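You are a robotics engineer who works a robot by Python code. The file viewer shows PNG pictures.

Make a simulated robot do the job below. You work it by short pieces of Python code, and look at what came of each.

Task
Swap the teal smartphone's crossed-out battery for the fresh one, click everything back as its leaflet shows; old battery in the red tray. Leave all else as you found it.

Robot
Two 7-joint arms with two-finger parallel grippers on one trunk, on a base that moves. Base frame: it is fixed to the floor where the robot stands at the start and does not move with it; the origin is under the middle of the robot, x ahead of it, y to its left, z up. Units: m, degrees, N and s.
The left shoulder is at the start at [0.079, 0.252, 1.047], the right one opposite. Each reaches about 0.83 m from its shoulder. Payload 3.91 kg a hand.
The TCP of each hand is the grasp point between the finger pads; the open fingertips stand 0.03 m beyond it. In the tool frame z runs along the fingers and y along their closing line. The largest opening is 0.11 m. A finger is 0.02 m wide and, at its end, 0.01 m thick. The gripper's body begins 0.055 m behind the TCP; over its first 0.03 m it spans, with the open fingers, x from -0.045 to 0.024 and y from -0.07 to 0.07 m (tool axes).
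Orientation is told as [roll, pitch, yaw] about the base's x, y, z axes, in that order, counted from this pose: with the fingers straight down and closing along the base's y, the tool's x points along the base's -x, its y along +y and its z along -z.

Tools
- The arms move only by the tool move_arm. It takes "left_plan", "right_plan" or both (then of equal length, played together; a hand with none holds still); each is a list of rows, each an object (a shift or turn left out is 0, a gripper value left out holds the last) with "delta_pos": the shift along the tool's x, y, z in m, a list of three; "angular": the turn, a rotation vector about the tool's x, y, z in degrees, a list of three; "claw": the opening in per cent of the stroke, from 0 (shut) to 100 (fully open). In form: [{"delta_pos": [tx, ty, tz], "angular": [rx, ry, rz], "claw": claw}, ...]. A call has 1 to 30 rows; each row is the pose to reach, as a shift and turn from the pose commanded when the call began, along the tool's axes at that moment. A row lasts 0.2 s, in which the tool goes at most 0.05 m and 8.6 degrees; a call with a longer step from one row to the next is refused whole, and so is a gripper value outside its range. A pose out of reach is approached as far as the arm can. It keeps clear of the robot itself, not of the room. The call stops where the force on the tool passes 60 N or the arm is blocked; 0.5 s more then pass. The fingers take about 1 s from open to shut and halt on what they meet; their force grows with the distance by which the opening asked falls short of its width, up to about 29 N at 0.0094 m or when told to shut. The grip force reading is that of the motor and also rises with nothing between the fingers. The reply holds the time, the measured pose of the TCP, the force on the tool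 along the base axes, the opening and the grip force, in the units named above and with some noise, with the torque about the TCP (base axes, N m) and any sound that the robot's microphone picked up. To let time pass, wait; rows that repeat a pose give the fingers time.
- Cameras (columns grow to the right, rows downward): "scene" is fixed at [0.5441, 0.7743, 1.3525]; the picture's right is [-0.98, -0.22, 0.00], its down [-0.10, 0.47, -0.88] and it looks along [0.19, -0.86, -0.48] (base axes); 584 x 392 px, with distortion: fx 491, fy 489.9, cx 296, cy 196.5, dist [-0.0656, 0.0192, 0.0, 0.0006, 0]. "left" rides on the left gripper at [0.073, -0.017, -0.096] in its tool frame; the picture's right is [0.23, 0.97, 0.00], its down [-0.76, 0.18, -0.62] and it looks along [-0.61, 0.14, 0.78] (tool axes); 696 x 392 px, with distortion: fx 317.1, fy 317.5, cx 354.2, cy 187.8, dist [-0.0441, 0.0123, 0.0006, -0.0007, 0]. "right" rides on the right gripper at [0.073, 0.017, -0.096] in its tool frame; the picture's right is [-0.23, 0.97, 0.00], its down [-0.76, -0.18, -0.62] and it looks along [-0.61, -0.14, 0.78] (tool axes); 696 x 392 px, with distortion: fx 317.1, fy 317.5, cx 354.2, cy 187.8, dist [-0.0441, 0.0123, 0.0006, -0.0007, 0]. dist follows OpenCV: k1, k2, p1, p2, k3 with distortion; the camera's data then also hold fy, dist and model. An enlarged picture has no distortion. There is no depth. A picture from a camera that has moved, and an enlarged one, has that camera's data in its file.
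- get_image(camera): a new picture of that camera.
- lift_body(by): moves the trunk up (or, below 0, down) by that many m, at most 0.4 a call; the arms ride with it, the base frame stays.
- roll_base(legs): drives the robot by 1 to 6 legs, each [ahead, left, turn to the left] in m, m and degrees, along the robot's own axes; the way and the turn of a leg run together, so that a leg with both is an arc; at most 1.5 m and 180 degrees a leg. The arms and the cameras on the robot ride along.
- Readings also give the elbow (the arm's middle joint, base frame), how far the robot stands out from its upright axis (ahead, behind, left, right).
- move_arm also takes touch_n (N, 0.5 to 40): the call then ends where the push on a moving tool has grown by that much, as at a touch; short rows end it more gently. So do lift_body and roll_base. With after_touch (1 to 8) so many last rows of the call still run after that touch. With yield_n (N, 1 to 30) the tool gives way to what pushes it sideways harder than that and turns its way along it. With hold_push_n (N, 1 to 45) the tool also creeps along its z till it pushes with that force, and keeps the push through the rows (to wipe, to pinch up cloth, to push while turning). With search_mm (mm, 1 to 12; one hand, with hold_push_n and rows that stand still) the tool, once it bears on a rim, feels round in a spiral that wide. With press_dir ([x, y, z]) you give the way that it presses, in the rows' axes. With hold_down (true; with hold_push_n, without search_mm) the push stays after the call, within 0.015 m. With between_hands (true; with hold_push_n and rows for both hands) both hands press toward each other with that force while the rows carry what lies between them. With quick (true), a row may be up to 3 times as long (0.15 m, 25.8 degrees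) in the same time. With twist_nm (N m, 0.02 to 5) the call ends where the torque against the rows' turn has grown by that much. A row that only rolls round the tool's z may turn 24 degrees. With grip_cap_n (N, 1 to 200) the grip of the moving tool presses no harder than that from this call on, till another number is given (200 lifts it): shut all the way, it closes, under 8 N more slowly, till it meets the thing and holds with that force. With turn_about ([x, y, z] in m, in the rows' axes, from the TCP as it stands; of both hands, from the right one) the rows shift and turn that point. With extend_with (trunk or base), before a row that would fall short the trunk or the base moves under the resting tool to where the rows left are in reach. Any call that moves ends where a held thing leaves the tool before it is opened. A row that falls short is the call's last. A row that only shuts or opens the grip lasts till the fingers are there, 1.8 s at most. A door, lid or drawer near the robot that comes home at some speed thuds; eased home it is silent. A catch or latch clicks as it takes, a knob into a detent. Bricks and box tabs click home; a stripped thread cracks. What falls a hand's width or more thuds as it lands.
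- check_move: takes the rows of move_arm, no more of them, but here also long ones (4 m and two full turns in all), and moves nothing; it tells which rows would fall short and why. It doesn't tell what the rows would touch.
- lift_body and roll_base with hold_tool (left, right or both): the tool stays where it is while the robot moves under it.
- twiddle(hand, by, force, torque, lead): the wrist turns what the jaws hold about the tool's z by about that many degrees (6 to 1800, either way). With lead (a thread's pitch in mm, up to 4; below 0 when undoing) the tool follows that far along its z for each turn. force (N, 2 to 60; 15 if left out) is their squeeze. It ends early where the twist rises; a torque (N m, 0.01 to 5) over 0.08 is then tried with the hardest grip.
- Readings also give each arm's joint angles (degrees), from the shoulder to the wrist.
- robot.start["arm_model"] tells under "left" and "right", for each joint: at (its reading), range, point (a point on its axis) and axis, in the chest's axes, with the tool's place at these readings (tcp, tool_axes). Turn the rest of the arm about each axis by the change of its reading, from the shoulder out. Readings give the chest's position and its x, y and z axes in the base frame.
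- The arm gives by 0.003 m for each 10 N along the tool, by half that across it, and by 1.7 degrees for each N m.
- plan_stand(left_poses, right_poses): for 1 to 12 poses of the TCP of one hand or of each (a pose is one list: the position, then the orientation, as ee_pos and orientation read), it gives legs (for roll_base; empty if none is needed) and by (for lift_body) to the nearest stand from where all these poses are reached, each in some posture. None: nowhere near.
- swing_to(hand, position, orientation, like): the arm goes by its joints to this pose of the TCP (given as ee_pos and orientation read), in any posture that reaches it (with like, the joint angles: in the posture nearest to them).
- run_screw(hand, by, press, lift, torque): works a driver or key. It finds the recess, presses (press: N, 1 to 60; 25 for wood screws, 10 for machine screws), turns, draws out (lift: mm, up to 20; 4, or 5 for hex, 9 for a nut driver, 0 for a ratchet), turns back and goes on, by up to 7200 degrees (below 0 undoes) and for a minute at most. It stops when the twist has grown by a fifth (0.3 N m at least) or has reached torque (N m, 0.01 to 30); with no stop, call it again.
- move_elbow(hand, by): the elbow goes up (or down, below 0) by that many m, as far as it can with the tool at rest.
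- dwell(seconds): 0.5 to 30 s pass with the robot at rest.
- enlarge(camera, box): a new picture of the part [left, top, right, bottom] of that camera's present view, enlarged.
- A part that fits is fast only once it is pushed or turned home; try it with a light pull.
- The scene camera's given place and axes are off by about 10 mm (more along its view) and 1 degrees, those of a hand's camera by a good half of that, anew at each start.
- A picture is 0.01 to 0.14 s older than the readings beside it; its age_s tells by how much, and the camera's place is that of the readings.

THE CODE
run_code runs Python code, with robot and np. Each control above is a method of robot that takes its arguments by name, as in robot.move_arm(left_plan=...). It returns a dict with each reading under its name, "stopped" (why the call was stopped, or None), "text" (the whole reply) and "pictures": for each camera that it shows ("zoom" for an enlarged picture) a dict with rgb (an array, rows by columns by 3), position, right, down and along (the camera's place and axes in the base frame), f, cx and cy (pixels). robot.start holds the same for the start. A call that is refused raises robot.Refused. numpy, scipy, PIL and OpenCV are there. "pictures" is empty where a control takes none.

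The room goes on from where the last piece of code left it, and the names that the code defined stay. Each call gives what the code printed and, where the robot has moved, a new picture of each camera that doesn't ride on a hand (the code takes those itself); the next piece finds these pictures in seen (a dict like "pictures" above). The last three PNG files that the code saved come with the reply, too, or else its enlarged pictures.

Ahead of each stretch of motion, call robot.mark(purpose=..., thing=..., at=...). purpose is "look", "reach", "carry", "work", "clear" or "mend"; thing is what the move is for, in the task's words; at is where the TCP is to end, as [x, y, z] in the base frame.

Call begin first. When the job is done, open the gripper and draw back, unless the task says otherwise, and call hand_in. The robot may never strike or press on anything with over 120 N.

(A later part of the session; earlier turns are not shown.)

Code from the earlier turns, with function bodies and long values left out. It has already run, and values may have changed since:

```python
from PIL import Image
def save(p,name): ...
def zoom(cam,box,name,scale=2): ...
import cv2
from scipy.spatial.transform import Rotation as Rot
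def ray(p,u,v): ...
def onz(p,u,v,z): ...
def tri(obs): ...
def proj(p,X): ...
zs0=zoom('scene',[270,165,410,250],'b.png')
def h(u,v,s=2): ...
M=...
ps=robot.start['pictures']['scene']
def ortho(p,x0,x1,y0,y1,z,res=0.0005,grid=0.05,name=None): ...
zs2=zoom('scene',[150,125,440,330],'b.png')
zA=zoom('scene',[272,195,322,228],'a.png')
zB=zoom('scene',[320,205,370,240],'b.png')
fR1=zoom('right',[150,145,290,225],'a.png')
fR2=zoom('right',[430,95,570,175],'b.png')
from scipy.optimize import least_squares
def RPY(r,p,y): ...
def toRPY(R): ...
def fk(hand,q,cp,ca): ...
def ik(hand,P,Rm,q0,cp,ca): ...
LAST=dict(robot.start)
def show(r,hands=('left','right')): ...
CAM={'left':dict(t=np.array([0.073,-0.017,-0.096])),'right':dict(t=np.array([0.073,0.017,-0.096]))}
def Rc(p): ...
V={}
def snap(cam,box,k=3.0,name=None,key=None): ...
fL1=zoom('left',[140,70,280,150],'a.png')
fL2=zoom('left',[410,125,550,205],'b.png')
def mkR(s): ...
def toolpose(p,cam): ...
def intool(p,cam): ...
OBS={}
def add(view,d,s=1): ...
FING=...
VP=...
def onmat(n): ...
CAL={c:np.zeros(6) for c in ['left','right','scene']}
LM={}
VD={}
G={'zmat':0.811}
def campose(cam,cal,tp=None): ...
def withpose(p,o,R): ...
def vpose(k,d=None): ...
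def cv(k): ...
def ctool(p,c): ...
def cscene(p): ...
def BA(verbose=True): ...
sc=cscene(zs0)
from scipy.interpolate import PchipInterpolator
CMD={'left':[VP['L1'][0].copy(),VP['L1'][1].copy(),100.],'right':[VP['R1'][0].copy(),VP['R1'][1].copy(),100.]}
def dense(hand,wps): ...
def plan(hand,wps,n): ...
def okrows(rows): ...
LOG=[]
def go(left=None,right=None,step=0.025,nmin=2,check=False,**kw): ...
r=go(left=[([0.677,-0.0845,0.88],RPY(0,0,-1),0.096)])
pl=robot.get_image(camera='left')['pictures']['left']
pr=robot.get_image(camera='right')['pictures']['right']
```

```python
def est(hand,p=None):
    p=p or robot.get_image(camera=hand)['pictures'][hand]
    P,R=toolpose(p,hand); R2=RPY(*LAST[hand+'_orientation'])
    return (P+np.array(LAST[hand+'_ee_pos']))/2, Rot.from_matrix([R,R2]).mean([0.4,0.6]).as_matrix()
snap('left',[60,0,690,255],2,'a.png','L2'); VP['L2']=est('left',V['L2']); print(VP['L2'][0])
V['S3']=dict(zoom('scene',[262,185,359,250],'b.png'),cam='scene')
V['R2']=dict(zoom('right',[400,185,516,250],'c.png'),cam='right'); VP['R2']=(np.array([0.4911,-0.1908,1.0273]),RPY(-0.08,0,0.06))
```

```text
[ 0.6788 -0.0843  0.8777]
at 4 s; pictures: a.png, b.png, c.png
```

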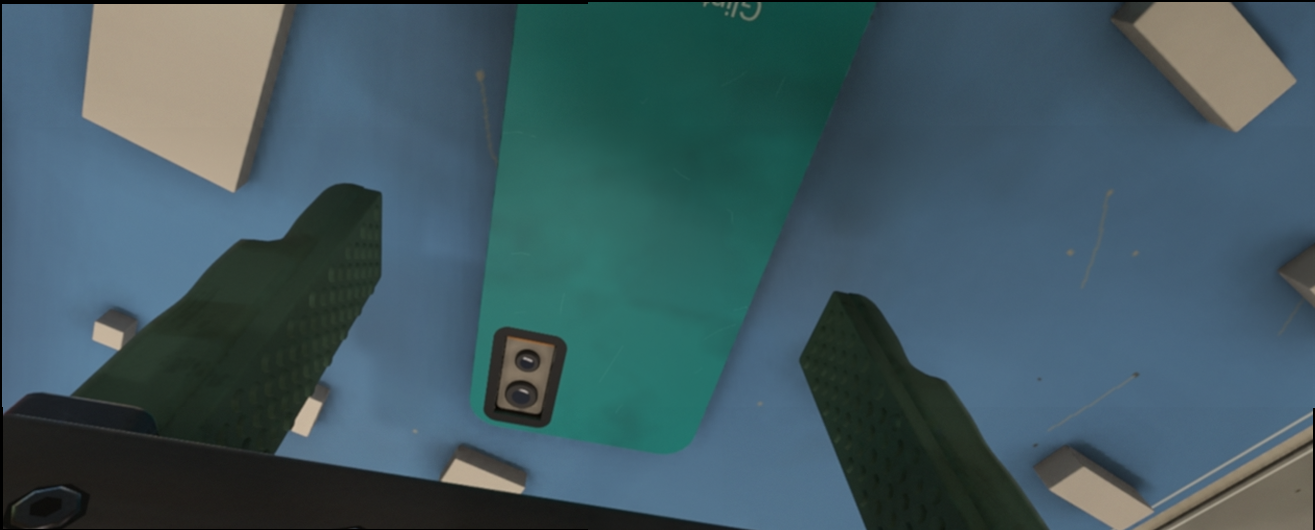

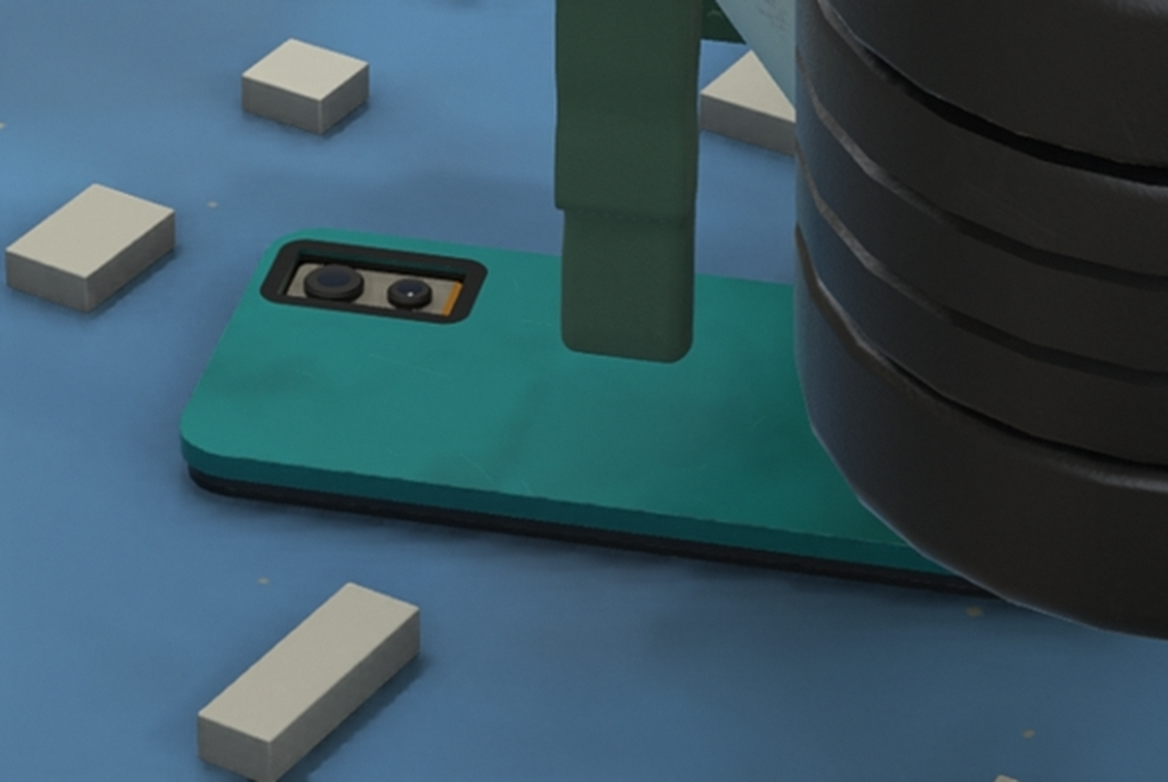

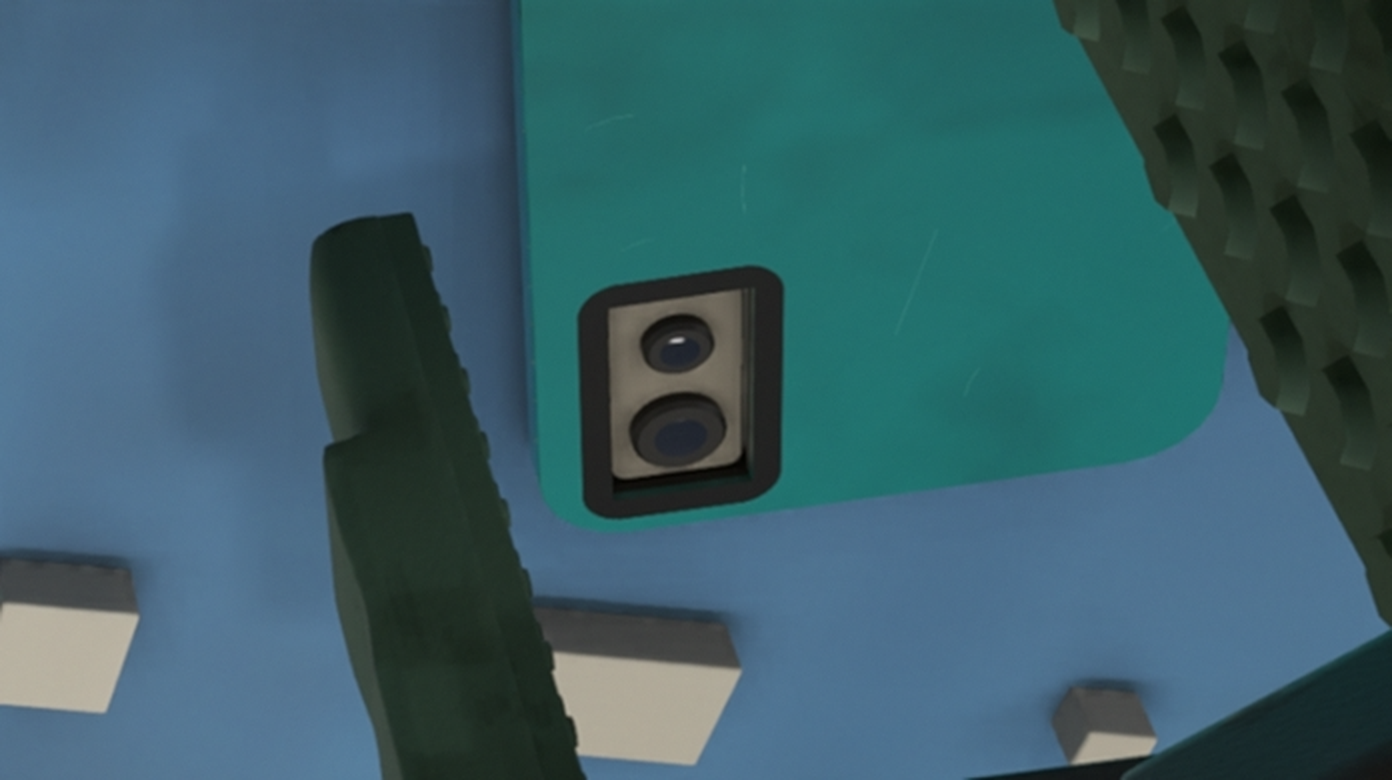

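```python
V['SA']=dict(zA,cam='scene')
add('L2',{'s7':(480,75),'B4':(82,116),'B3':(234,192),'s6':(1109,193),'d5':(1070,252),'d6':(1135,253),'d7':(1136,374),'d8':(759,403),'d9':(415,430),'A3':(1237,132),'A2':(1297,81),'A4':(1132,21),'E1':(457,458),'E2':(524,488),'w1':(505,335),'w2':(555,346)})
add('S3',{'d8':(263,580),'d9':(212,204),'d4':(974,611),'d3':(1028,734),'E1':(175,209),'E2':(87,278),'B3':(701,93)},2)
add('R2',{'E2':(741,669),'w1':(608,308),'w2':(755,287),'w3':(750,477),'w4':(613,498)},2)
add('R1',{'d9':(550,595),'E1':(585,604),'E2':(644,609)})
add('SA',{'w1':(671,293),'w2':(636,386),'w3':(303,343),'w4':(347,255),'d9':(176,169)},2)
FING['left']+=[(V['L2'],(381,191),(1,-.048)),(V['L2'],(836,290),(1,.048)),(V['L2'],(798,359),(-1,.048))]
FING={c:[(p,uv,(np.sign(sx)*0.0095/0.0098,y)) for p,uv,(sx,y) in FING[c]] for c in FING}
BA()
for n in ['w1','w2','w3','w4','B1','B2','B3','B4','A2','A3','A4','C1','C2','C3','C4','E1','E2']: print(n,LM[n])
P,R=vpose('L2'); print('tip in R2',(proj(cv('R2'),P+R@[0.0095,-0.048,0.03])+.5)*2-.5,'obs 413,212')
def ony(p,u,v,y):
    o,d=ray(p,u,v); return o+d*(y-o[1])/d[1]
def onx(p,u,v,x):
    o,d=ray(p,u,v); return o+d*(x-o[0])/d[0]
zt=np.mean([LM['w%d'%i][2] for i in (1,2,3,4)]); sb=cscene(zB)
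a=onz(sb,*h(400,564),zt); print('top edge',a,'skirt bottom',ony(sb,*h(400,608),a[1]),'frame foot',onz(sb,*h(400,642),G['zmat']))
i1=ortho(cv('L2'),0.59,0.77,-0.135,-0.035,zt,res=0.0002,grid=0.01); i2=ortho(cscene(zs0),0.59,0.77,-0.135,-0.035,zt,res=0.0002,grid=0.01); i3=ortho(cv('R1'),0.59,0.77,-0.135,-0.035,zt,res=0.0002,grid=0.01)
Image.fromarray(np.hstack([i1,i2,i3])).save('a.png')
```

```text
left [0.52 0.09 0.04] [-8.6  2.5  3.5] sd [0.14 0.11 0.05] [0.3 0.3 0.2]
right [ 0.22  0.07 -0.31] [0.4 4.6 4.6] sd [0.1  0.09 0.06] [0.2 0.3 0.2]
scene [-1.12 -0.12  0.01] [-6.1 -8.5 -3.9] sd [0.11 0.11 0.09] [1.9 2.1 2.6]
L1 [ 0.02 -0.    0.02] [ 0.2  0.5 -0.1]
L2 [-0.02  0.01 -0.01] [-0.2 -0.2  0.3]
R0 [-0.    0.03  0.01] [-0.1 -0.  -0.4]
R1 [ 0.01 -0.02 -0.  ] [0.1 0.  0.1]
R2 [-0.01 -0.01 -0.01] [ 0.1 -0.2  0. ]
zmat 0.7992333861135164 0.0006198334456503918 rms 0.6380591191264605
bad [(('S2', 'A3'), array([0.1, 3.4])), (('R1', 'E1'), array([3.3, 0.6]))]
fing [-0.3  0.1  0.2 -0.1 -0.1 -0.3  0.3  0.4 -0.6 -0.3 -0.8 -0.9  0.6 -0.1  0.6 -0.4  1.9  1.  -4.  -0.   0.4  0.7]
w1 [ 0.723  -0.1077  0.8085]
w2 [ 0.7235 -0.0922  0.8087]
w3 [ 0.754  -0.0927  0.8084]
w4 [ 0.7537 -0.1084  0.8086]
B1 [ 0.6307 -0.1977  0.8065]
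B2 [ 0.6422 -0.1632  0.807 ]
B3 [ 0.6944 -0.1822  0.8071]
B4 [ 0.682  -0.2156  0.8074]
A2 [0.6135 0.0667 0.8082]
A3 [0.6262 0.0619 0.8085]
A4 [0.611  0.0206 0.8079]
C1 [0.6456 0.1175 0.8106]
C2 [0.6602 0.1589 0.8114]
C3 [0.6724 0.1546 0.8115]
C4 [0.6572 0.1133 0.811 ]
E1 [ 0.7797 -0.1192  0.8066]
E2 [ 0.7893 -0.0936  0.8069]
tip in R2 [424.7584 215.8655] obs 413,212
top edge [ 0.6356 -0.0378  0.8086] skirt bottom [ 0.6354 -0.0378  0.8039] frame foot [ 0.6354 -0.0393  0.7992]
at 4 s; pictures: a.png
```

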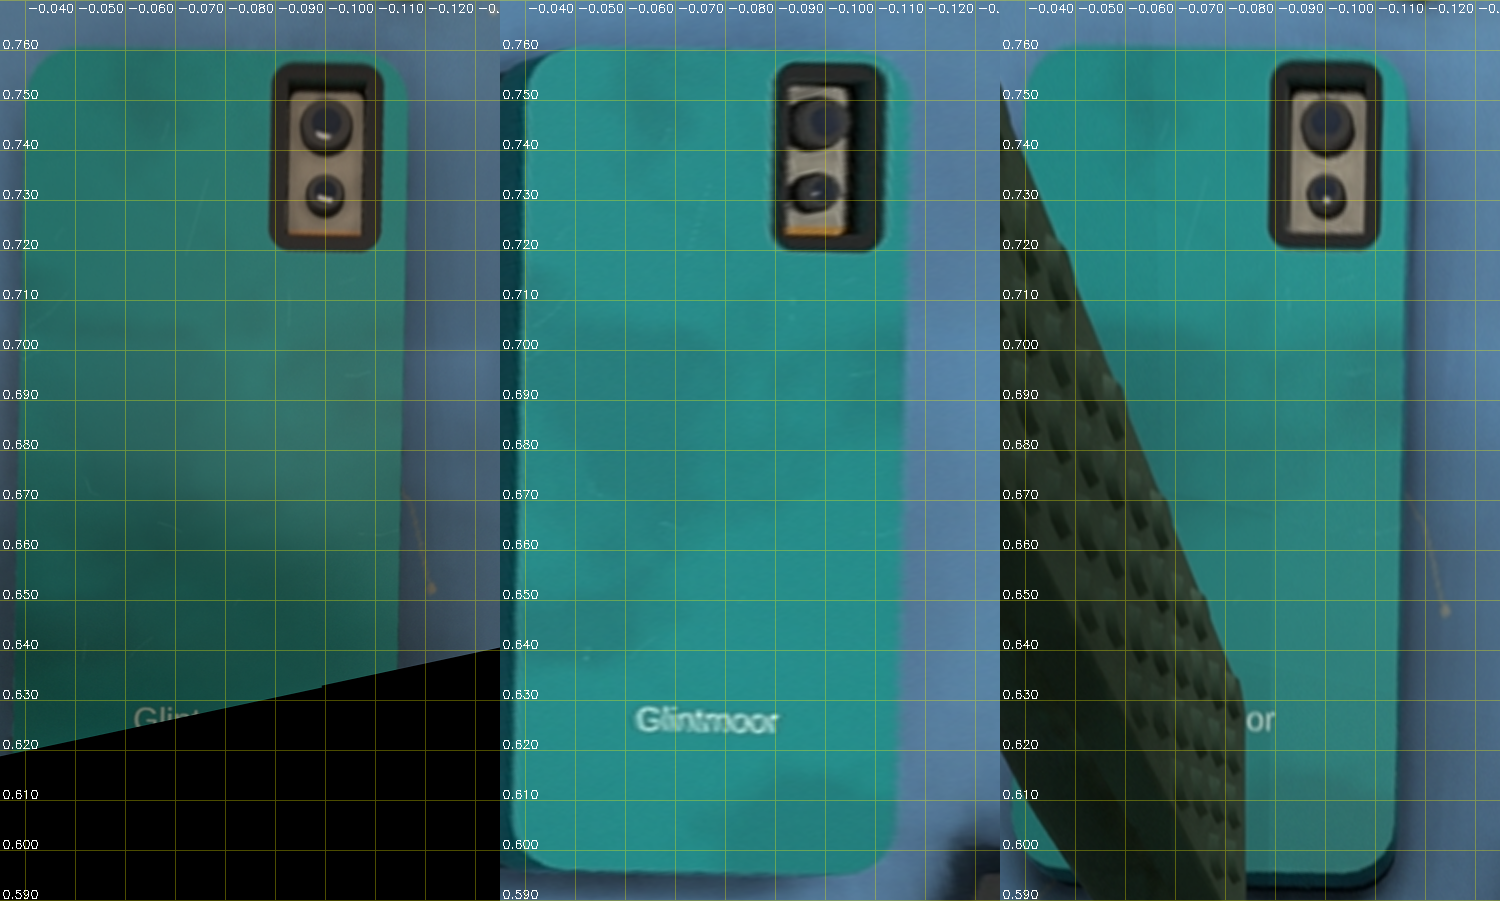

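```python
def sync(hand,pose=None):
    P,R=pose or est(hand); CMD[hand][0]=np.array(P); CMD[hand][1]=np.array(R)
sync('left',vpose('L2'))
PH=dict(c=np.array([0.6782,-0.077]),yaw=-1.1)
robot.mark(purpose='reach',thing='back cover',at=[0.678,-0.077,0.8337])
r=go(left=[([0.6782,-0.077,0.856],RPY(0,0,-1.1)),([0.6782,-0.077,0.8337],None)],step=0.01)
snap('left',[170,0,560,250],3,'a.png','L3'); VP['L3']=est('left',V['L3']); print(VP['L3'][0],toRPY(VP['L3'][1]))
s=cscene(zoom('scene',[285,200,345,240],'b.png'))
P,R=VP['L3']
for t in ([0.0095,0.048,0.03],[-0.0095,0.048,0.03],[0.0095,0.054,0.03],[-0.0095,0.054,0.03]): print((proj(s,P+R@t)+.5)*2-.5)
```

```text
t 5.8 stopped: None
  left [0.6767, -0.0757, 0.8345] [-0.1, -0.1, -1.1] F [0.1, -0.5, 0.4] M [0.01, 0.0, 0.01] w 0.0959 g 0.0
  * left joints allow a turn about the tool's z of : [60.0, -280.0]
  err left [-1.5  1.3  0.8] elbow [0.5703, 0.2154, 1.0159]
[ 0.6768 -0.0762  0.8348] [-0.0949 -0.1165 -1.1117]
[671.7017 635.421 ]
[488.3055 610.4099]
[660.006  668.0488]
[475.6987 642.7756]
at 6 s; pictures: scene, a.png, b.png
```

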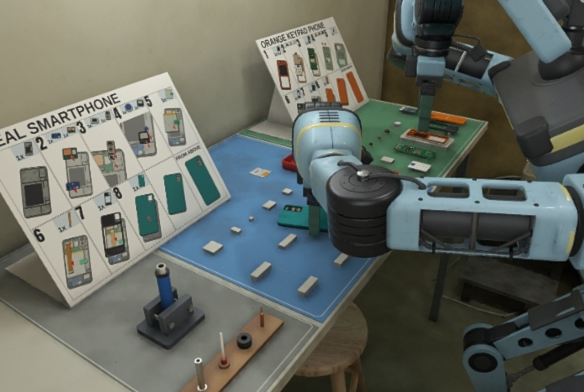

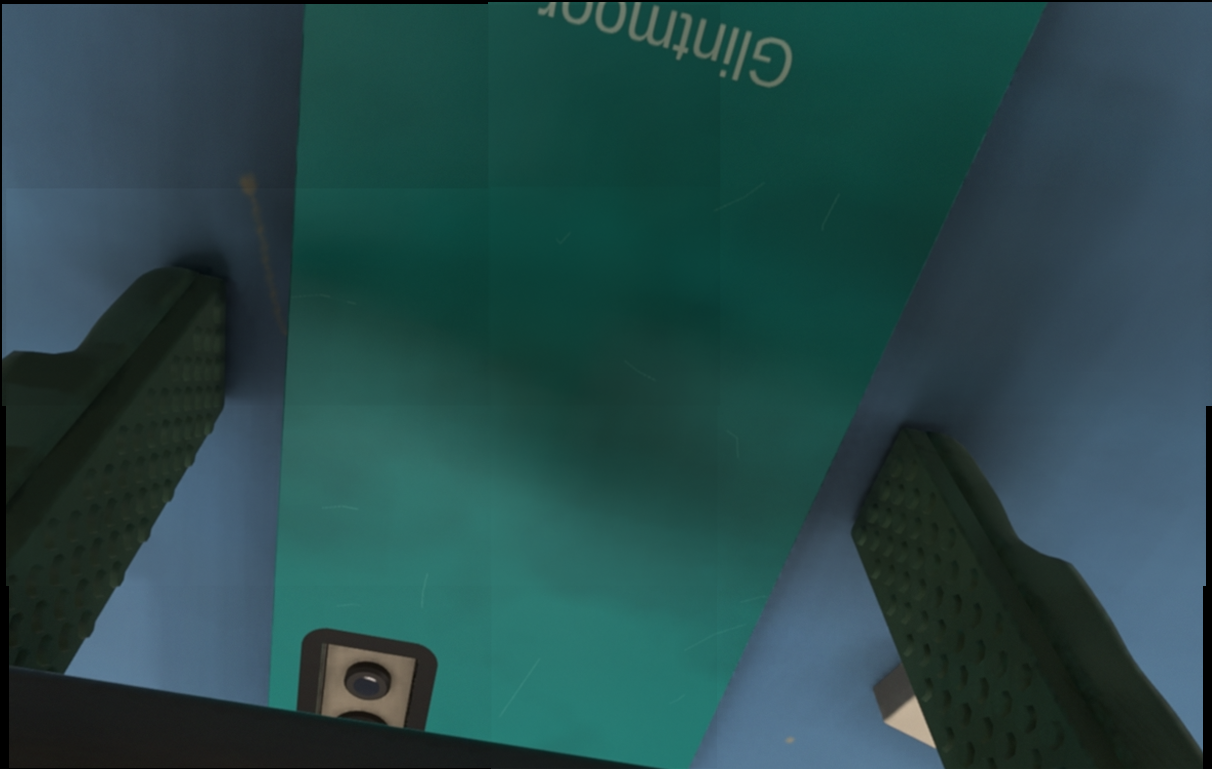

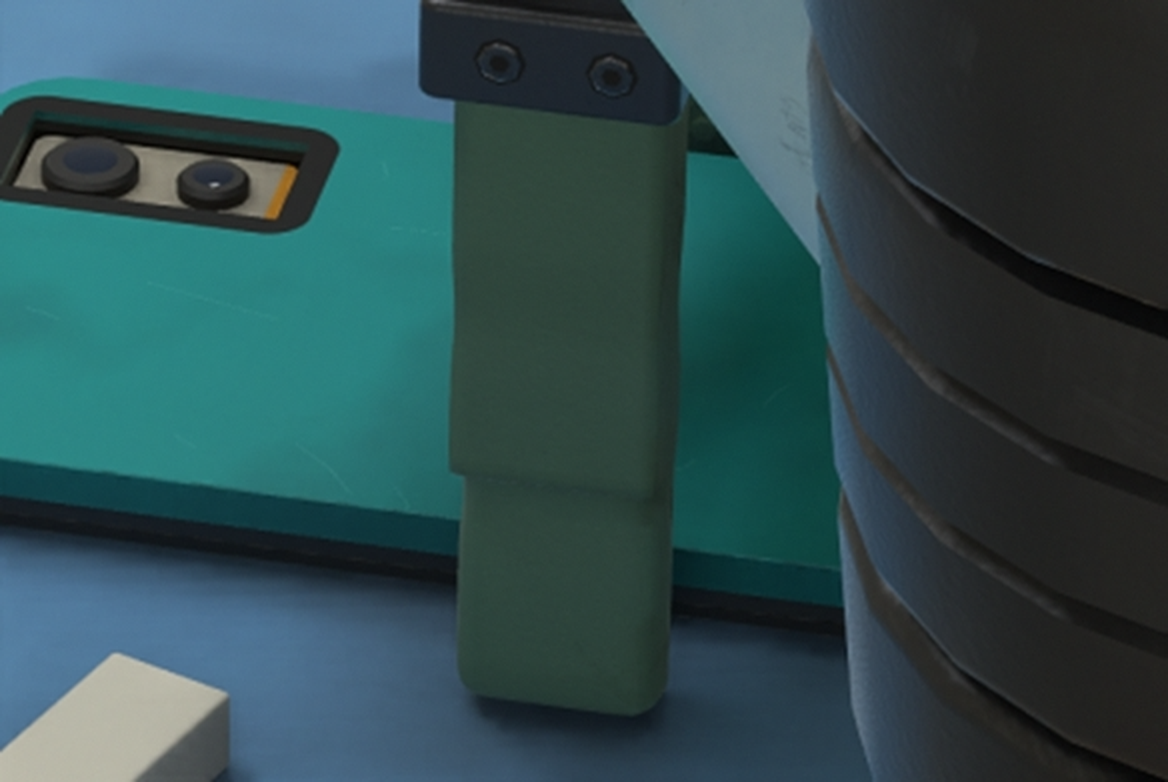

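```python
c3=cv('L3')
for n,uv in {'s7':(248,183),'d8':(789,740),'w1':(320,642),'w2':(419,658)}.items(): print(n,proj(c3,LM[n]),uv)
print('w2 in scene',(proj(s,LM['w2'])+.5)*2-.5,'w1',(proj(s,LM['w1'])+.5)*2-.5)
s3=cv('S3'); P2,R2=vpose('L2')
for t in ([0.0095,0.054,0.03],[-0.0095,0.054,0.03]): print('S3',(proj(s3,P2+R2@t)+.5)*2-.5)
V['R3']=dict(zoom('right',[385,140,501,205],'c.png'),cam='right'); VP['R3']=VP['R2']
for t in ([0.0095,-0.048,0.03],[0.0095,-0.058,0.03],[-0.0095,-0.048,0.03]): print('R3',(proj(cv('R3'),P+R@t)+.5)*2-.5)
print('s7',(proj(cv('R3'),LM['s7'])+.5)*2-.5)
```

```text
s7 [249.7553 177.1686] (248, 183)
d8 [787.3405 733.3264] (789, 740)
w1 [323.3729 634.8787] (320, 642)
w2 [416.5218 652.0996] (419, 658)
w2 in scene [273.5905 216.5506] w1 [308.3655 145.0776]
S3 [690.4974 340.4072]
S3 [575.1407 326.1678]
R3 [600.0156 455.7698]
R3 [502.951  471.2774]
R3 [608.3669 595.7751]
s7 [596.9028 329.9532]
at 6 s; pictures: c.png
```

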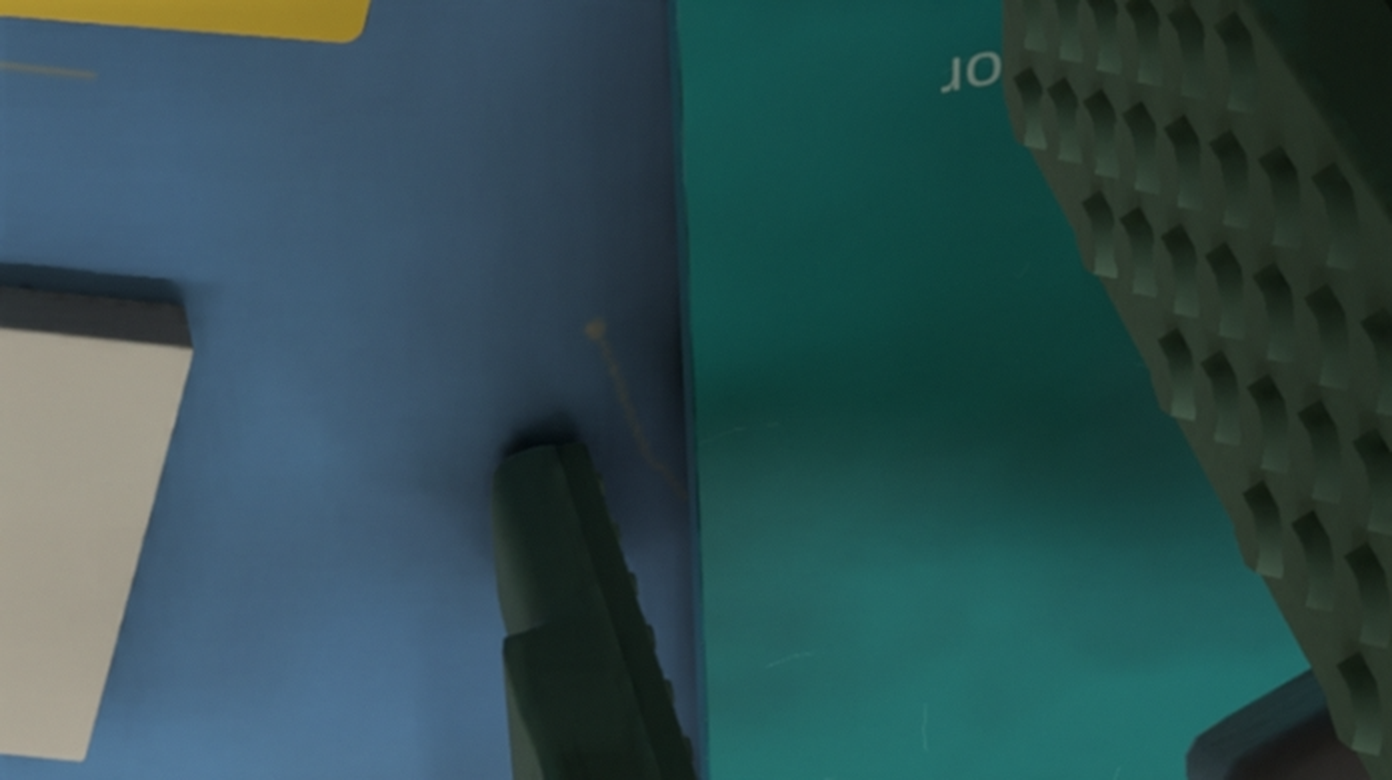

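```python
add('L3',{'s7':(248,183),'d8':(789,740),'w1':(320,642),'w2':(419,658)})
add('R3',{'s7':(595,329),'B2':(193,349),'B3':(85,763)},2)
fL3=zoom('left',[140,70,280,150],'a.png')
fL4=zoom('left',[410,125,550,205],'b.png')
V['L3b']=dict(zoom('left',[255,185,371,250],'c.png'),cam='left')
```

```text
at 6 s; pictures: a.png, b.png, c.png
```

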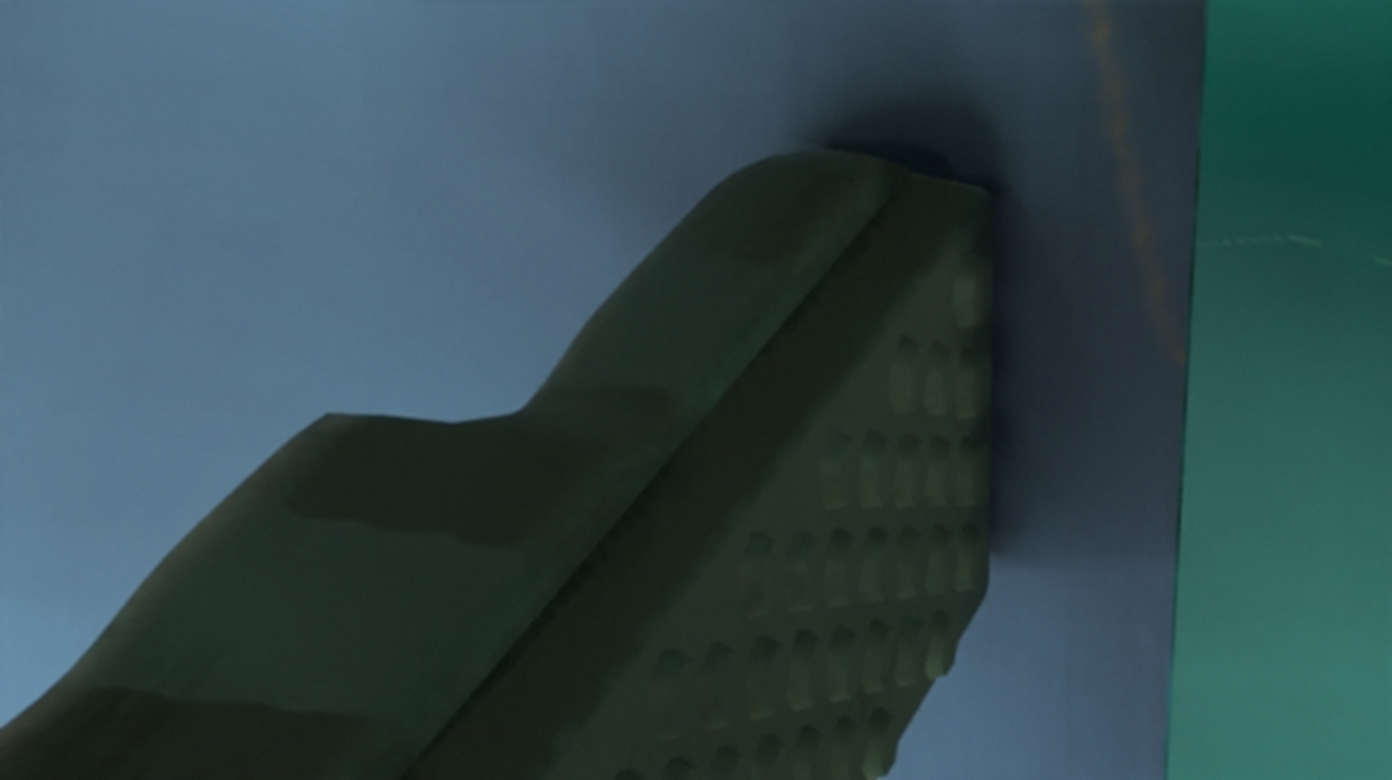

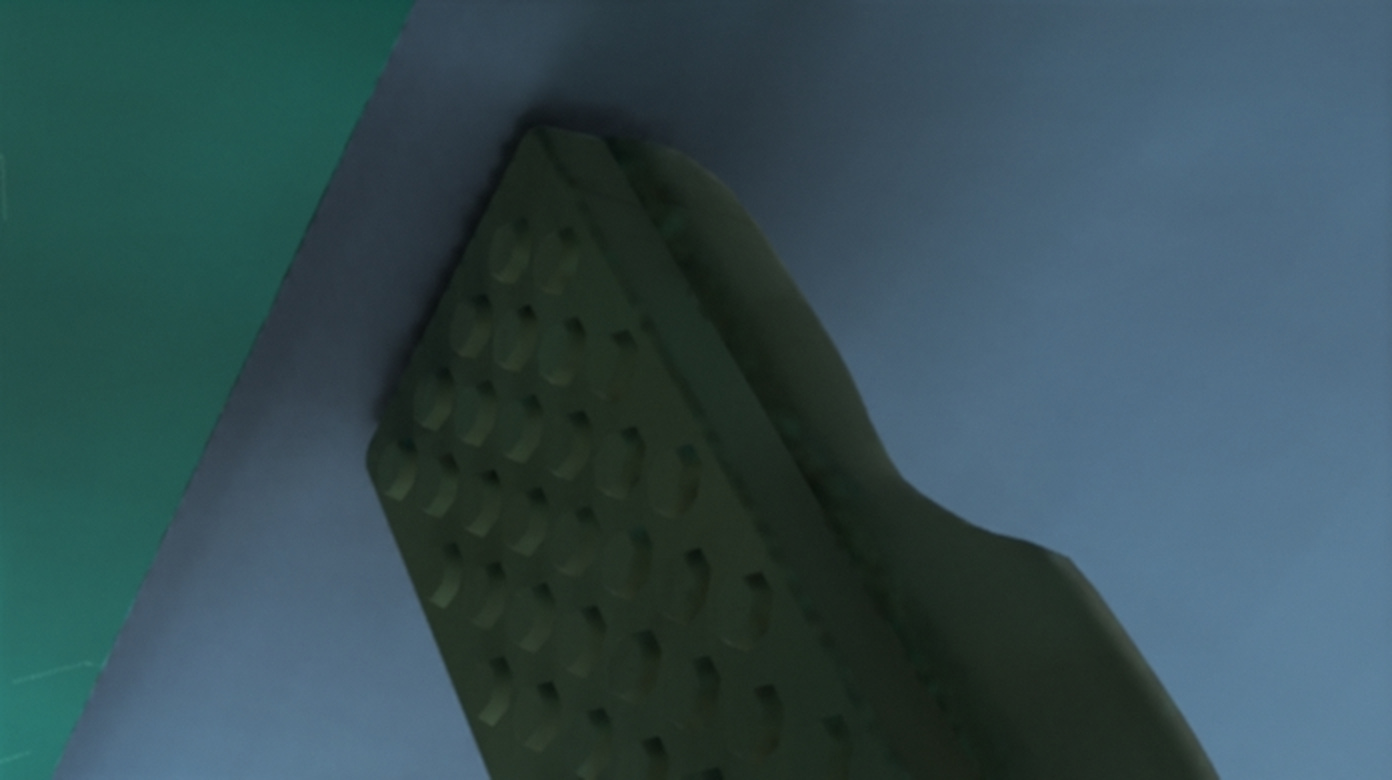

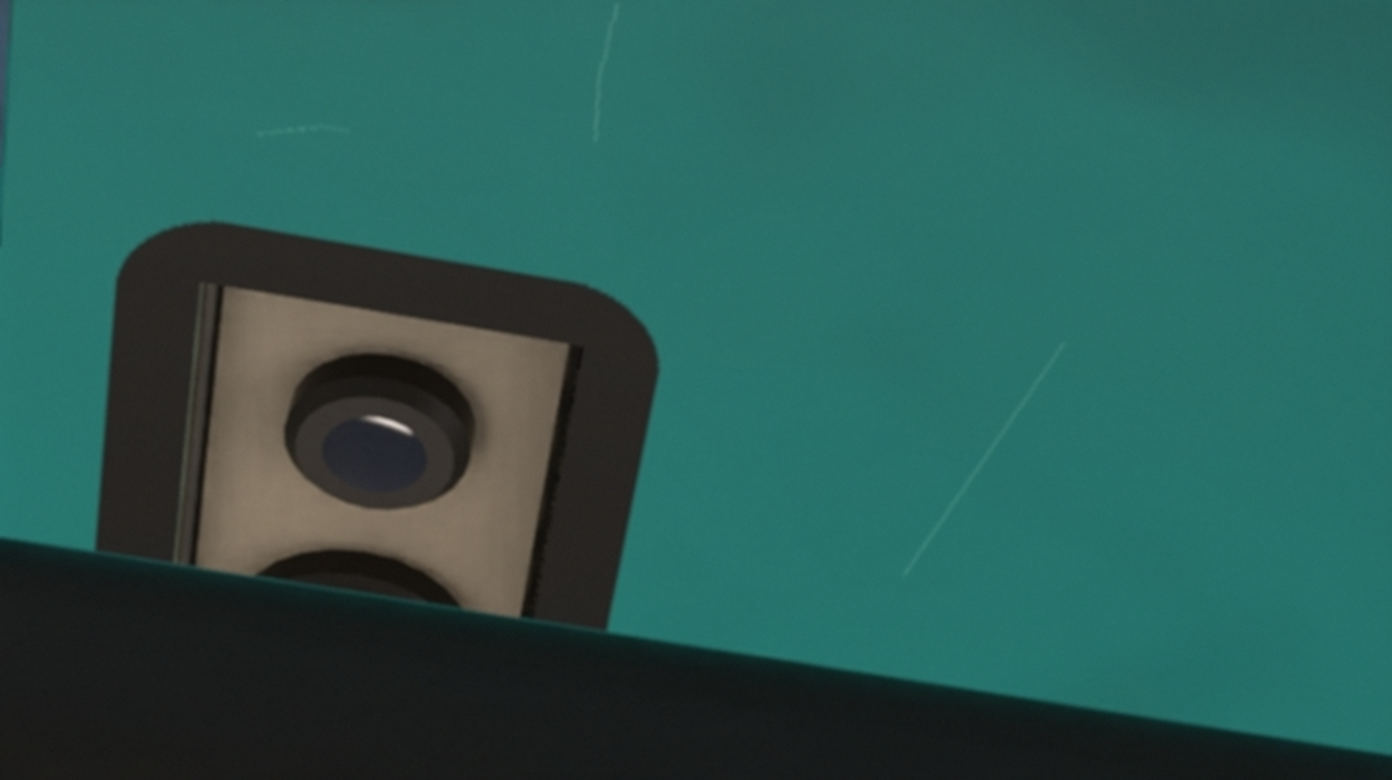

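```python
PK={'L3b':'L3','R3':'R3'}
def pk(v): return PK.get(v,v)
def cv(k):
    c=V[k]['cam']; return withpose(V[k],*campose(c,CAL[c],None if c=='scene' else vpose(pk(k))))
OBS.pop(('L3','w1')); OBS.pop(('L3','w2')); OBS.pop(('R1','E1')); OBS.pop(('S2','A3'))
add('L3b',{'w1':(199,282),'w2':(584,346),'w5':(1064,343),'w6':(904,576),'w7':(596,141)},2)
add('R2',{'w5':(937,229),'w6':(896,333),'w7':(745,212)},2)
add('SA',{'w5':(637,504),'w6':(482,461)},2)
FING={'right':[(fR1,h(735,141),(1,-1,.1101)),(fR1,h(909,445),(-1,-1,.1101)),(fR2,h(384,152),(1,1,.1101)),(fR2,h(384,522),(-1,1,.1101))],
      'left':[(fL1,h(821,155),(1,-1,.1103)),(fL1,h(832,562),(-1,-1,.1103)),(fL2,h(670,156),(1,1,.1103)),(fL2,h(492,485),(-1,1,.1103)),
              (fL3,h(993,188),(1,-1,.0959)),(fL3,h(989,593),(-1,-1,.0959)),(fL4,h(531,123),(1,1,.0959)),(fL4,h(363,459),(-1,1,.0959))]}
XF=[('R2',h(413,212),'L2',(1,-1,.0959)),('R3',h(585,441),'L3',(1,-1,.0959))]
G.update(wx=0.0095,dy=0.0005)
def tipc(sx,sy,w,wx=None,dy=None): return np.array([sx*(G['wx'] if wx is None else wx),sy*(w/2+(G['dy'] if dy is None else dy)),0.03])
def BA(verbose=True,sp=0.0007,sr=0.08):
    cnt={}
    for (v,n) in OBS: cnt[n]=cnt.get(n,0)+1
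    names=sorted(n for n in cnt if cnt[n]>1); views=sorted({pk(v) for v,n in OBS if V[v]['cam']!='scene'}); cams=['left','right','scene']
    for n in names:
        if n not in LM: LM[n]=tri([(cv(v),*OBS[(v,m)]) for v,m in OBS if m==n])[0]
    x0=np.r_[np.concatenate([CAL[c] for c in cams]),np.concatenate([VD.get(v,np.zeros(6)) for v in views]),np.concatenate([LM[n] for n in names]),G['wx'],G['dy'],G['zmat']]
    keys=[k for k in OBS if k[1] in names]
    def un(x):
        return {c:x[6*i:6*i+6] for i,c in enumerate(cams)},{v:x[18+6*i:24+6*i] for i,v in enumerate(views)},{n:x[18+6*len(views)+3*i:21+6*len(views)+3*i] for i,n in enumerate(names)},x[-1]
    def res(x):
        cal,vd,lm,zm=un(x); out=[]; pc={}; wx,dy=x[-3:-1]
        for v in {k[0] for k in keys}:
            c=V[v]['cam']; pc[v]=withpose(V[v],*campose(c,cal[c],None if c=='scene' else vpose(pk(v),vd[pk(v)])))
        for v,n in keys: out.append((proj(pc[v],lm[n])-OBS[(v,n)])/V[v]['f']/np.hypot(0.0003,0.7/V[v]['f']))
        for c in FING:
            cp=campose(c,cal[c],(np.zeros(3),np.eye(3)))
            for p,uv,t in FING[c]: out.append((proj(withpose(p,*cp),tipc(*t,wx,dy))-uv)/p['f']/0.0006)
        for v,uv,k,t in XF:
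            P,R=vpose(k,vd[k]); out.append((proj(pc[v],P+R@tipc(*t,wx,dy))-uv)/V[v]['f']/0.0007)
        for c in cams: out+= [cal[c][:3]/np.radians(1.0),cal[c][3:]/0.01]
        for v in views: out+=[vd[v][:3]/np.radians(sr),vd[v][3:]/sp]
        out.append(np.array([(lm[n][2]-zm)/0.0001 for n in names if onmat(n)]))
        return np.concatenate(out)
    s=least_squares(res,x0,x_scale=0.001,loss='soft_l1',f_scale=2); cal,vd,lm,zm=un(s.x)
    CAL.update(cal); VD.update(vd); LM.update(lm); G.update(zmat=zm,wx=s.x[-3],dy=s.x[-2])
    sd=np.sqrt(np.diag(np.linalg.inv(s.jac.T@s.jac)))
    if verbose:
        for i,c in enumerate(cams): print(c,np.degrees(cal[c][:3]).round(2),(cal[c][3:]*1000).round(1),'sd',np.degrees(sd[6*i:6*i+3]).round(2),(sd[6*i+3:6*i+6]*1000).round(1))
        for v in views: print(v,np.degrees(vd[v][:3]).round(2),(vd[v][3:]*1000).round(1))
        print(G,sd[-3:],'rms',np.sqrt(np.mean(s.fun[:2*len(keys)]**2)))
        print('bad',[(k,s.fun[2*i:2*i+2].round(1)) for i,k in enumerate(keys) if np.abs(s.fun[2*i:2*i+2]).max()>2.5])
        print('fing',s.fun[2*len(keys):2*len(keys)+2*len(XF)+2*sum(len(f) for f in FING.values())].round(1))
BA()
P,R=vpose('L3'); print(P,toRPY(R),'tip over mat',P[2]-0.03-G['zmat'])
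for n in ['w1','w2','w3','w4','w5','w6','w7']: print(n,LM[n],LM[n][2]-G['zmat'])
s=cscene(s)
for t in ([0.0095,0.058,0.029],[-0.0095,0.058,0.029]): print((proj(s,P+R@t)+.5)*2-.5)
zt=np.mean([LM['w%d'%i][2] for i in (1,2,3,4,5,6,7)]); c3=cv('L3')
for uv in [(303,20),(270,690),(1038,20),(695,755)]: print(onz(c3,*uv,zt))
```

```text
left [0.54 0.01 0.02] [-7.2  2.4  0.9] sd [0.13 0.1  0.04] [0.4 0.3 0.5]
right [ 0.12  0.05 -0.29] [2.  5.1 2.5] sd [0.11 0.09 0.04] [0.4 0.3 0.4]
scene [-1.16 -0.14  0.06] [-7.6 -9.2 -0.2] sd [0.1  0.11 0.08] [1.9 2.2 2.5]
L1 [ 0.04 -0.02  0.02] [0.4 0.8 0.1]
L2 [-0.06 -0.    0.01] [-0.1  0.1  0.8]
L3 [-0.    0.01 -0.01] [-0.2  0.  -0.9]
R0 [-0.    0.03  0.  ] [-0.1 -0.3 -0.4]
R1 [-0.01  0.   -0.01] [-0.1 -0.2  0.5]
R2 [-0.   -0.02 -0.01] [ 0.  -0.2  0. ]
R3 [ 0.01  0.   -0.02] [ 0.2 -0.  -0.1]
{'zmat': np.float64(0.8021692503756436), 'wx': np.float64(0.009729138601642146), 'dy': np.float64(0.0009672152893103113)} [0.     0.0002 0.0007] rms 0.5704823478544325
bad [(('L1', 'A2'), array([-0.4,  2.9])), (('R1', 'A2'), array([ 0.4, -2.7]))]
fing [-0.6 -0.1  1.   0.2 -0.4 -1.1  0.2  1.  -0.7 -0.5 -0.9 -0.8  1.  -0.2  0.9 -0.1  0.7  2.3  0.7 -0.3 -0.7  0.9 -1.1 -0.3 -0.1 -0.8 -0.4  0. ]
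[ 0.6765 -0.0761  0.8339] [-0.0953 -0.1042 -1.1179] tip over mat 0.001732345121979173
w1 [ 0.7217 -0.1078  0.8117] 0.00954708250056413
w2 [ 0.7219 -0.0918  0.8117] 0.009571735126319925
w3 [ 0.7526 -0.0926  0.8116] 0.009383437454322574
w4 [ 0.7524 -0.1083  0.8118] 0.009581836727849624
w5 [ 0.7174 -0.0721  0.8119] 0.00969100786257926
w6 [ 0.7325 -0.0764  0.8119] 0.00975697893953209
w7 [ 0.7109 -0.0926  0.8114] 0.009214095872666861
[641.2794 714.7006]
[456.6755 689.339 ]
[ 0.6317 -0.1143  0.8117]
[ 0.7346 -0.1161  0.8117]
[ 0.6152 -0.0374  0.8117]
[ 0.7352 -0.0398  0.8117]
at 6 s; pictures: none, as the robot has not moved
```

```python
sync('left',vpose('L3'))
PH=dict(c=np.array([0.6768,-0.0769]),yaw=-1.1)
def grip(hand,w,cap=None,n=1):
    kw={} if cap is None else dict(grip_cap_n=cap)
    r=robot.move_arm(**{hand+'_plan':[{'claw':w/0.11*100}]*n},**kw); CMD[hand][2]=w/0.11*100; show(r,[hand]); return r
r=go(left=[([0.6768,-0.0769,0.8369],RPY(0,0,-1.1),0.084)],nmin=2)
r=grip('left',0,cap=22)
GC=est('left'); print(GC[0])
V['S4']=dict(zoom('scene',[275,198,335,238],'a.png'),cam='scene')
snap('left',[170,0,560,250],2,None,'L4'); VP['L4']=GC
robot.mark(purpose='work',thing='back cover',at=[0.6768,-0.0769,0.842])
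r=go(left=[([0.6768,-0.0769,0.842],None)],nmin=5)
print(r['text'][-300:])
zoom('scene',[275,198,335,238],'b.png');
```

```text
t 6.5 stopped: None
  left [0.6785, -0.076, 0.8376] [0.4, 0.0, -1.1] F [-0.4, -0.3, 0.2] M [0.02, -0.01, 0.02] w 0.0843 g 0.1
  * left joints allow a turn about the tool's z of : [60.0, -280.0]
  err left [1.7 0.9 0.7] elbow [0.5716, 0.2089, 1.0182]
t 7.3 stopped: None
  left [0.6783, -0.0761, 0.8377] [0.4, 0.0, -1.1] F [-0.1, -0.4, -0.3] M [0.01, 0.0, 0.01] w 0.0761 g 19.6
  * left_mean force : [-0.22, -0.13, 0.01]
  * right_mean force : [-0.11, -0.08, -0.09]
  * left joints allow a turn about the tool's z of : [60.0, -280.0]
[ 0.6782 -0.0771  0.8377]
t 8.8 stopped: None
  left [0.6795, -0.0785, 0.843] [0.4, 0.0, -1.1] F [0.1, -0.8, -1.8] M [0.0, 0.0, 0.01] w 0.0761 g 19.0
  * left joints allow a turn about the tool's z of : [60.0, -280.0]
  err left [ 2.7 -1.6  1. ] elbow [0.5721, 0.2104, 1.0219]
s allow a turn about the tool's z of: [60.0, -280.0]
trunk travel left (down, up): [-0.309, 0.206]
robot x, y, heading: [0.161, -0.04, -0.1]
stands out: [0.566, 0.314, 0.318, 0.498]
chest position: [0.2217, -0.0404, 1.0568]
chest axes: [[0.8369, 0.0, -0.5473], [0.0, 1.0, 0.0], [0.5473, 0.0, 0.8369]]
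at 9 s; pictures: scene, a.png, b.png
```

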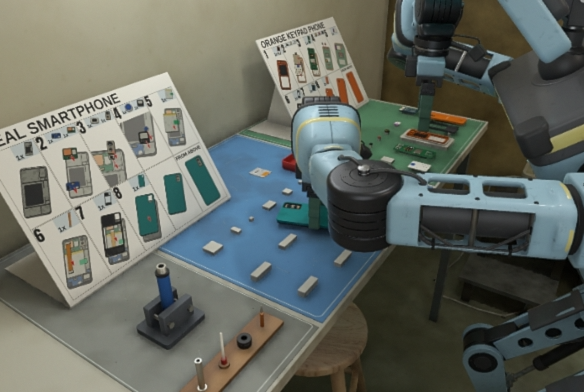

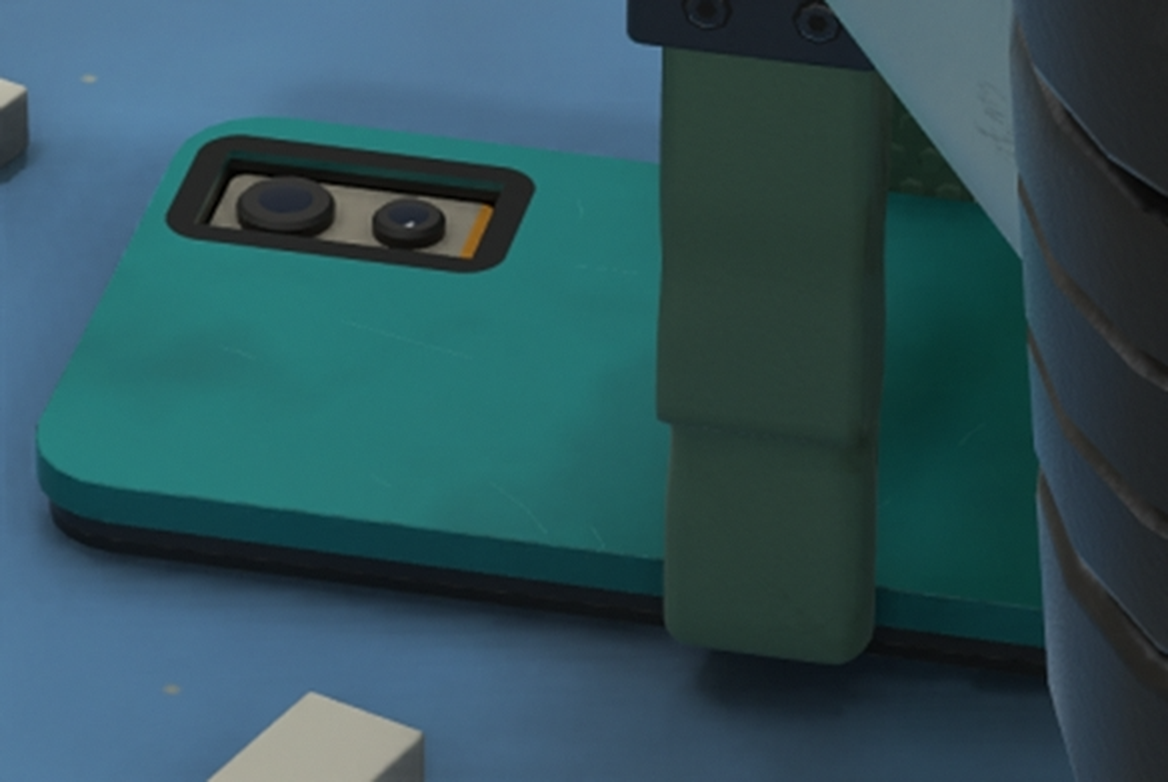

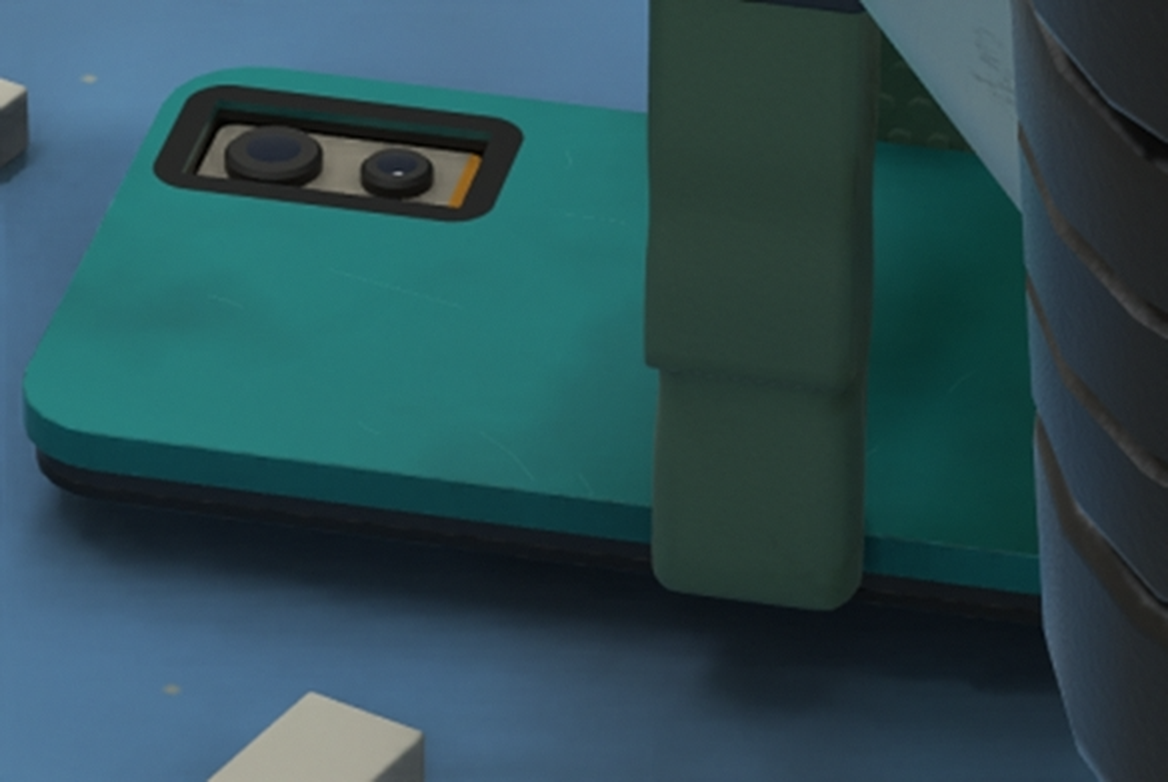

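```python
sR=cscene(zoom('scene',[370,30,530,140],'a.png'))
P,R=vpose('R3')
im=np.array(Image.open('a.png'))
def box(lo,hi): return np.array([[x,y,z] for x in (lo[0],hi[0]) for y in (lo[1],hi[1]) for z in (lo[2],hi[2])])
def drawbox(im,p,P,R,lo,hi,s=2,col=(255,0,0)):
    c=box(lo,hi); uv=((proj(p,P+c@R.T)+.5)*s-.5).round().astype(int)
    for i in range(8):
        for b in (1,2,4):
            if not i&b: cv2.line(im,tuple(map(int,uv[i])),tuple(map(int,uv[i|b])),col,1)
drawbox(im,sR,P,R,[-.045,-.07,-.085],[.024,.07,-.055]); drawbox(im,sR,P,R,[.06,-.005,-.125],[.10,.04,-.08],col=(255,255,0))
Image.fromarray(im).save('a.png')
zoom('scene',[262,85,420,245],'b.png')
zoom('right',[400,190,560,280],'c.png')
def Rlean(th,yaw): 
    return Rot.from_euler('z',yaw,degrees=True).as_matrix()@Rot.from_euler('x',th,degrees=True).as_matrix()@RPY(0,0,-90)
cp=np.array(LAST['chest position']); ca=LAST['chest axes']
for th in (45,50,55):
    Rm=Rlean(th,-1.1); w=0.09
    Pt=np.array([0.7305,-0.099,0.810])-Rm@np.array([-0.0097,-(w/2+0.005),0.03])
    q,e=ik('right',Pt,Rm,np.array(LAST['right_joint angles']),cp,ca); pts=fk('right',q,cp,ca)[2]; print(th,Pt,toRPY(Rm),q.round(),e,pts[3],pts[5])
print('lens small',tri([(cv('L3b'),*h(374,452)),(cv('SA'),*h(561,332)),(cv('R2'),*h(679,352))]))
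print('lens big',tri([(cv('SA'),*h(412,314)),(cv('R2'),*h(680,437))]))
print('leaflet corner',onz(cv('S2'),*h(340,280),0.802),onz(cv('S2'),*h(614,70),0.802))
```

```text
45 [ 0.7802 -0.1143  0.8381] [  0.   45.  -91.1] [ 99.  27. -61.  75. -81.  70. -53.] 0.0017244684303754532 [ 0.5251 -0.4219  0.9332] [ 0.7776 -0.2487  0.9725]
50 [ 0.7802 -0.1167  0.8367] [  0.   50.  -91.1] [ 97.  28. -59.  74. -77.  68. -56.] 0.0016715273319632491 [ 0.5187 -0.427   0.9234] [ 0.7773 -0.2623  0.9589]
55 [ 0.7801 -0.119   0.8352] [  0.   55.  -91.1] [ 94.  29. -57.  74. -73.  67. -60.] 0.0016523781193594311 [ 0.5124 -0.4303  0.9133] [ 0.7771 -0.2746  0.9442]
lens small (array([ 0.7305, -0.1001,  0.8113]), [np.float64(8.53872008785399e-05), np.float64(7.014693371793781e-05), np.float64(0.0001420646257522693)])
lens big (array([ 0.7444, -0.1003,  0.8112]), [np.float64(5.3938230599809936e-05), np.float64(5.3938230599712466e-05)])
leaflet corner [ 0.8872 -0.1274  0.802 ] [ 0.7922 -0.4626  0.802 ]
at 9 s; pictures: a.png, b.png, c.png
```

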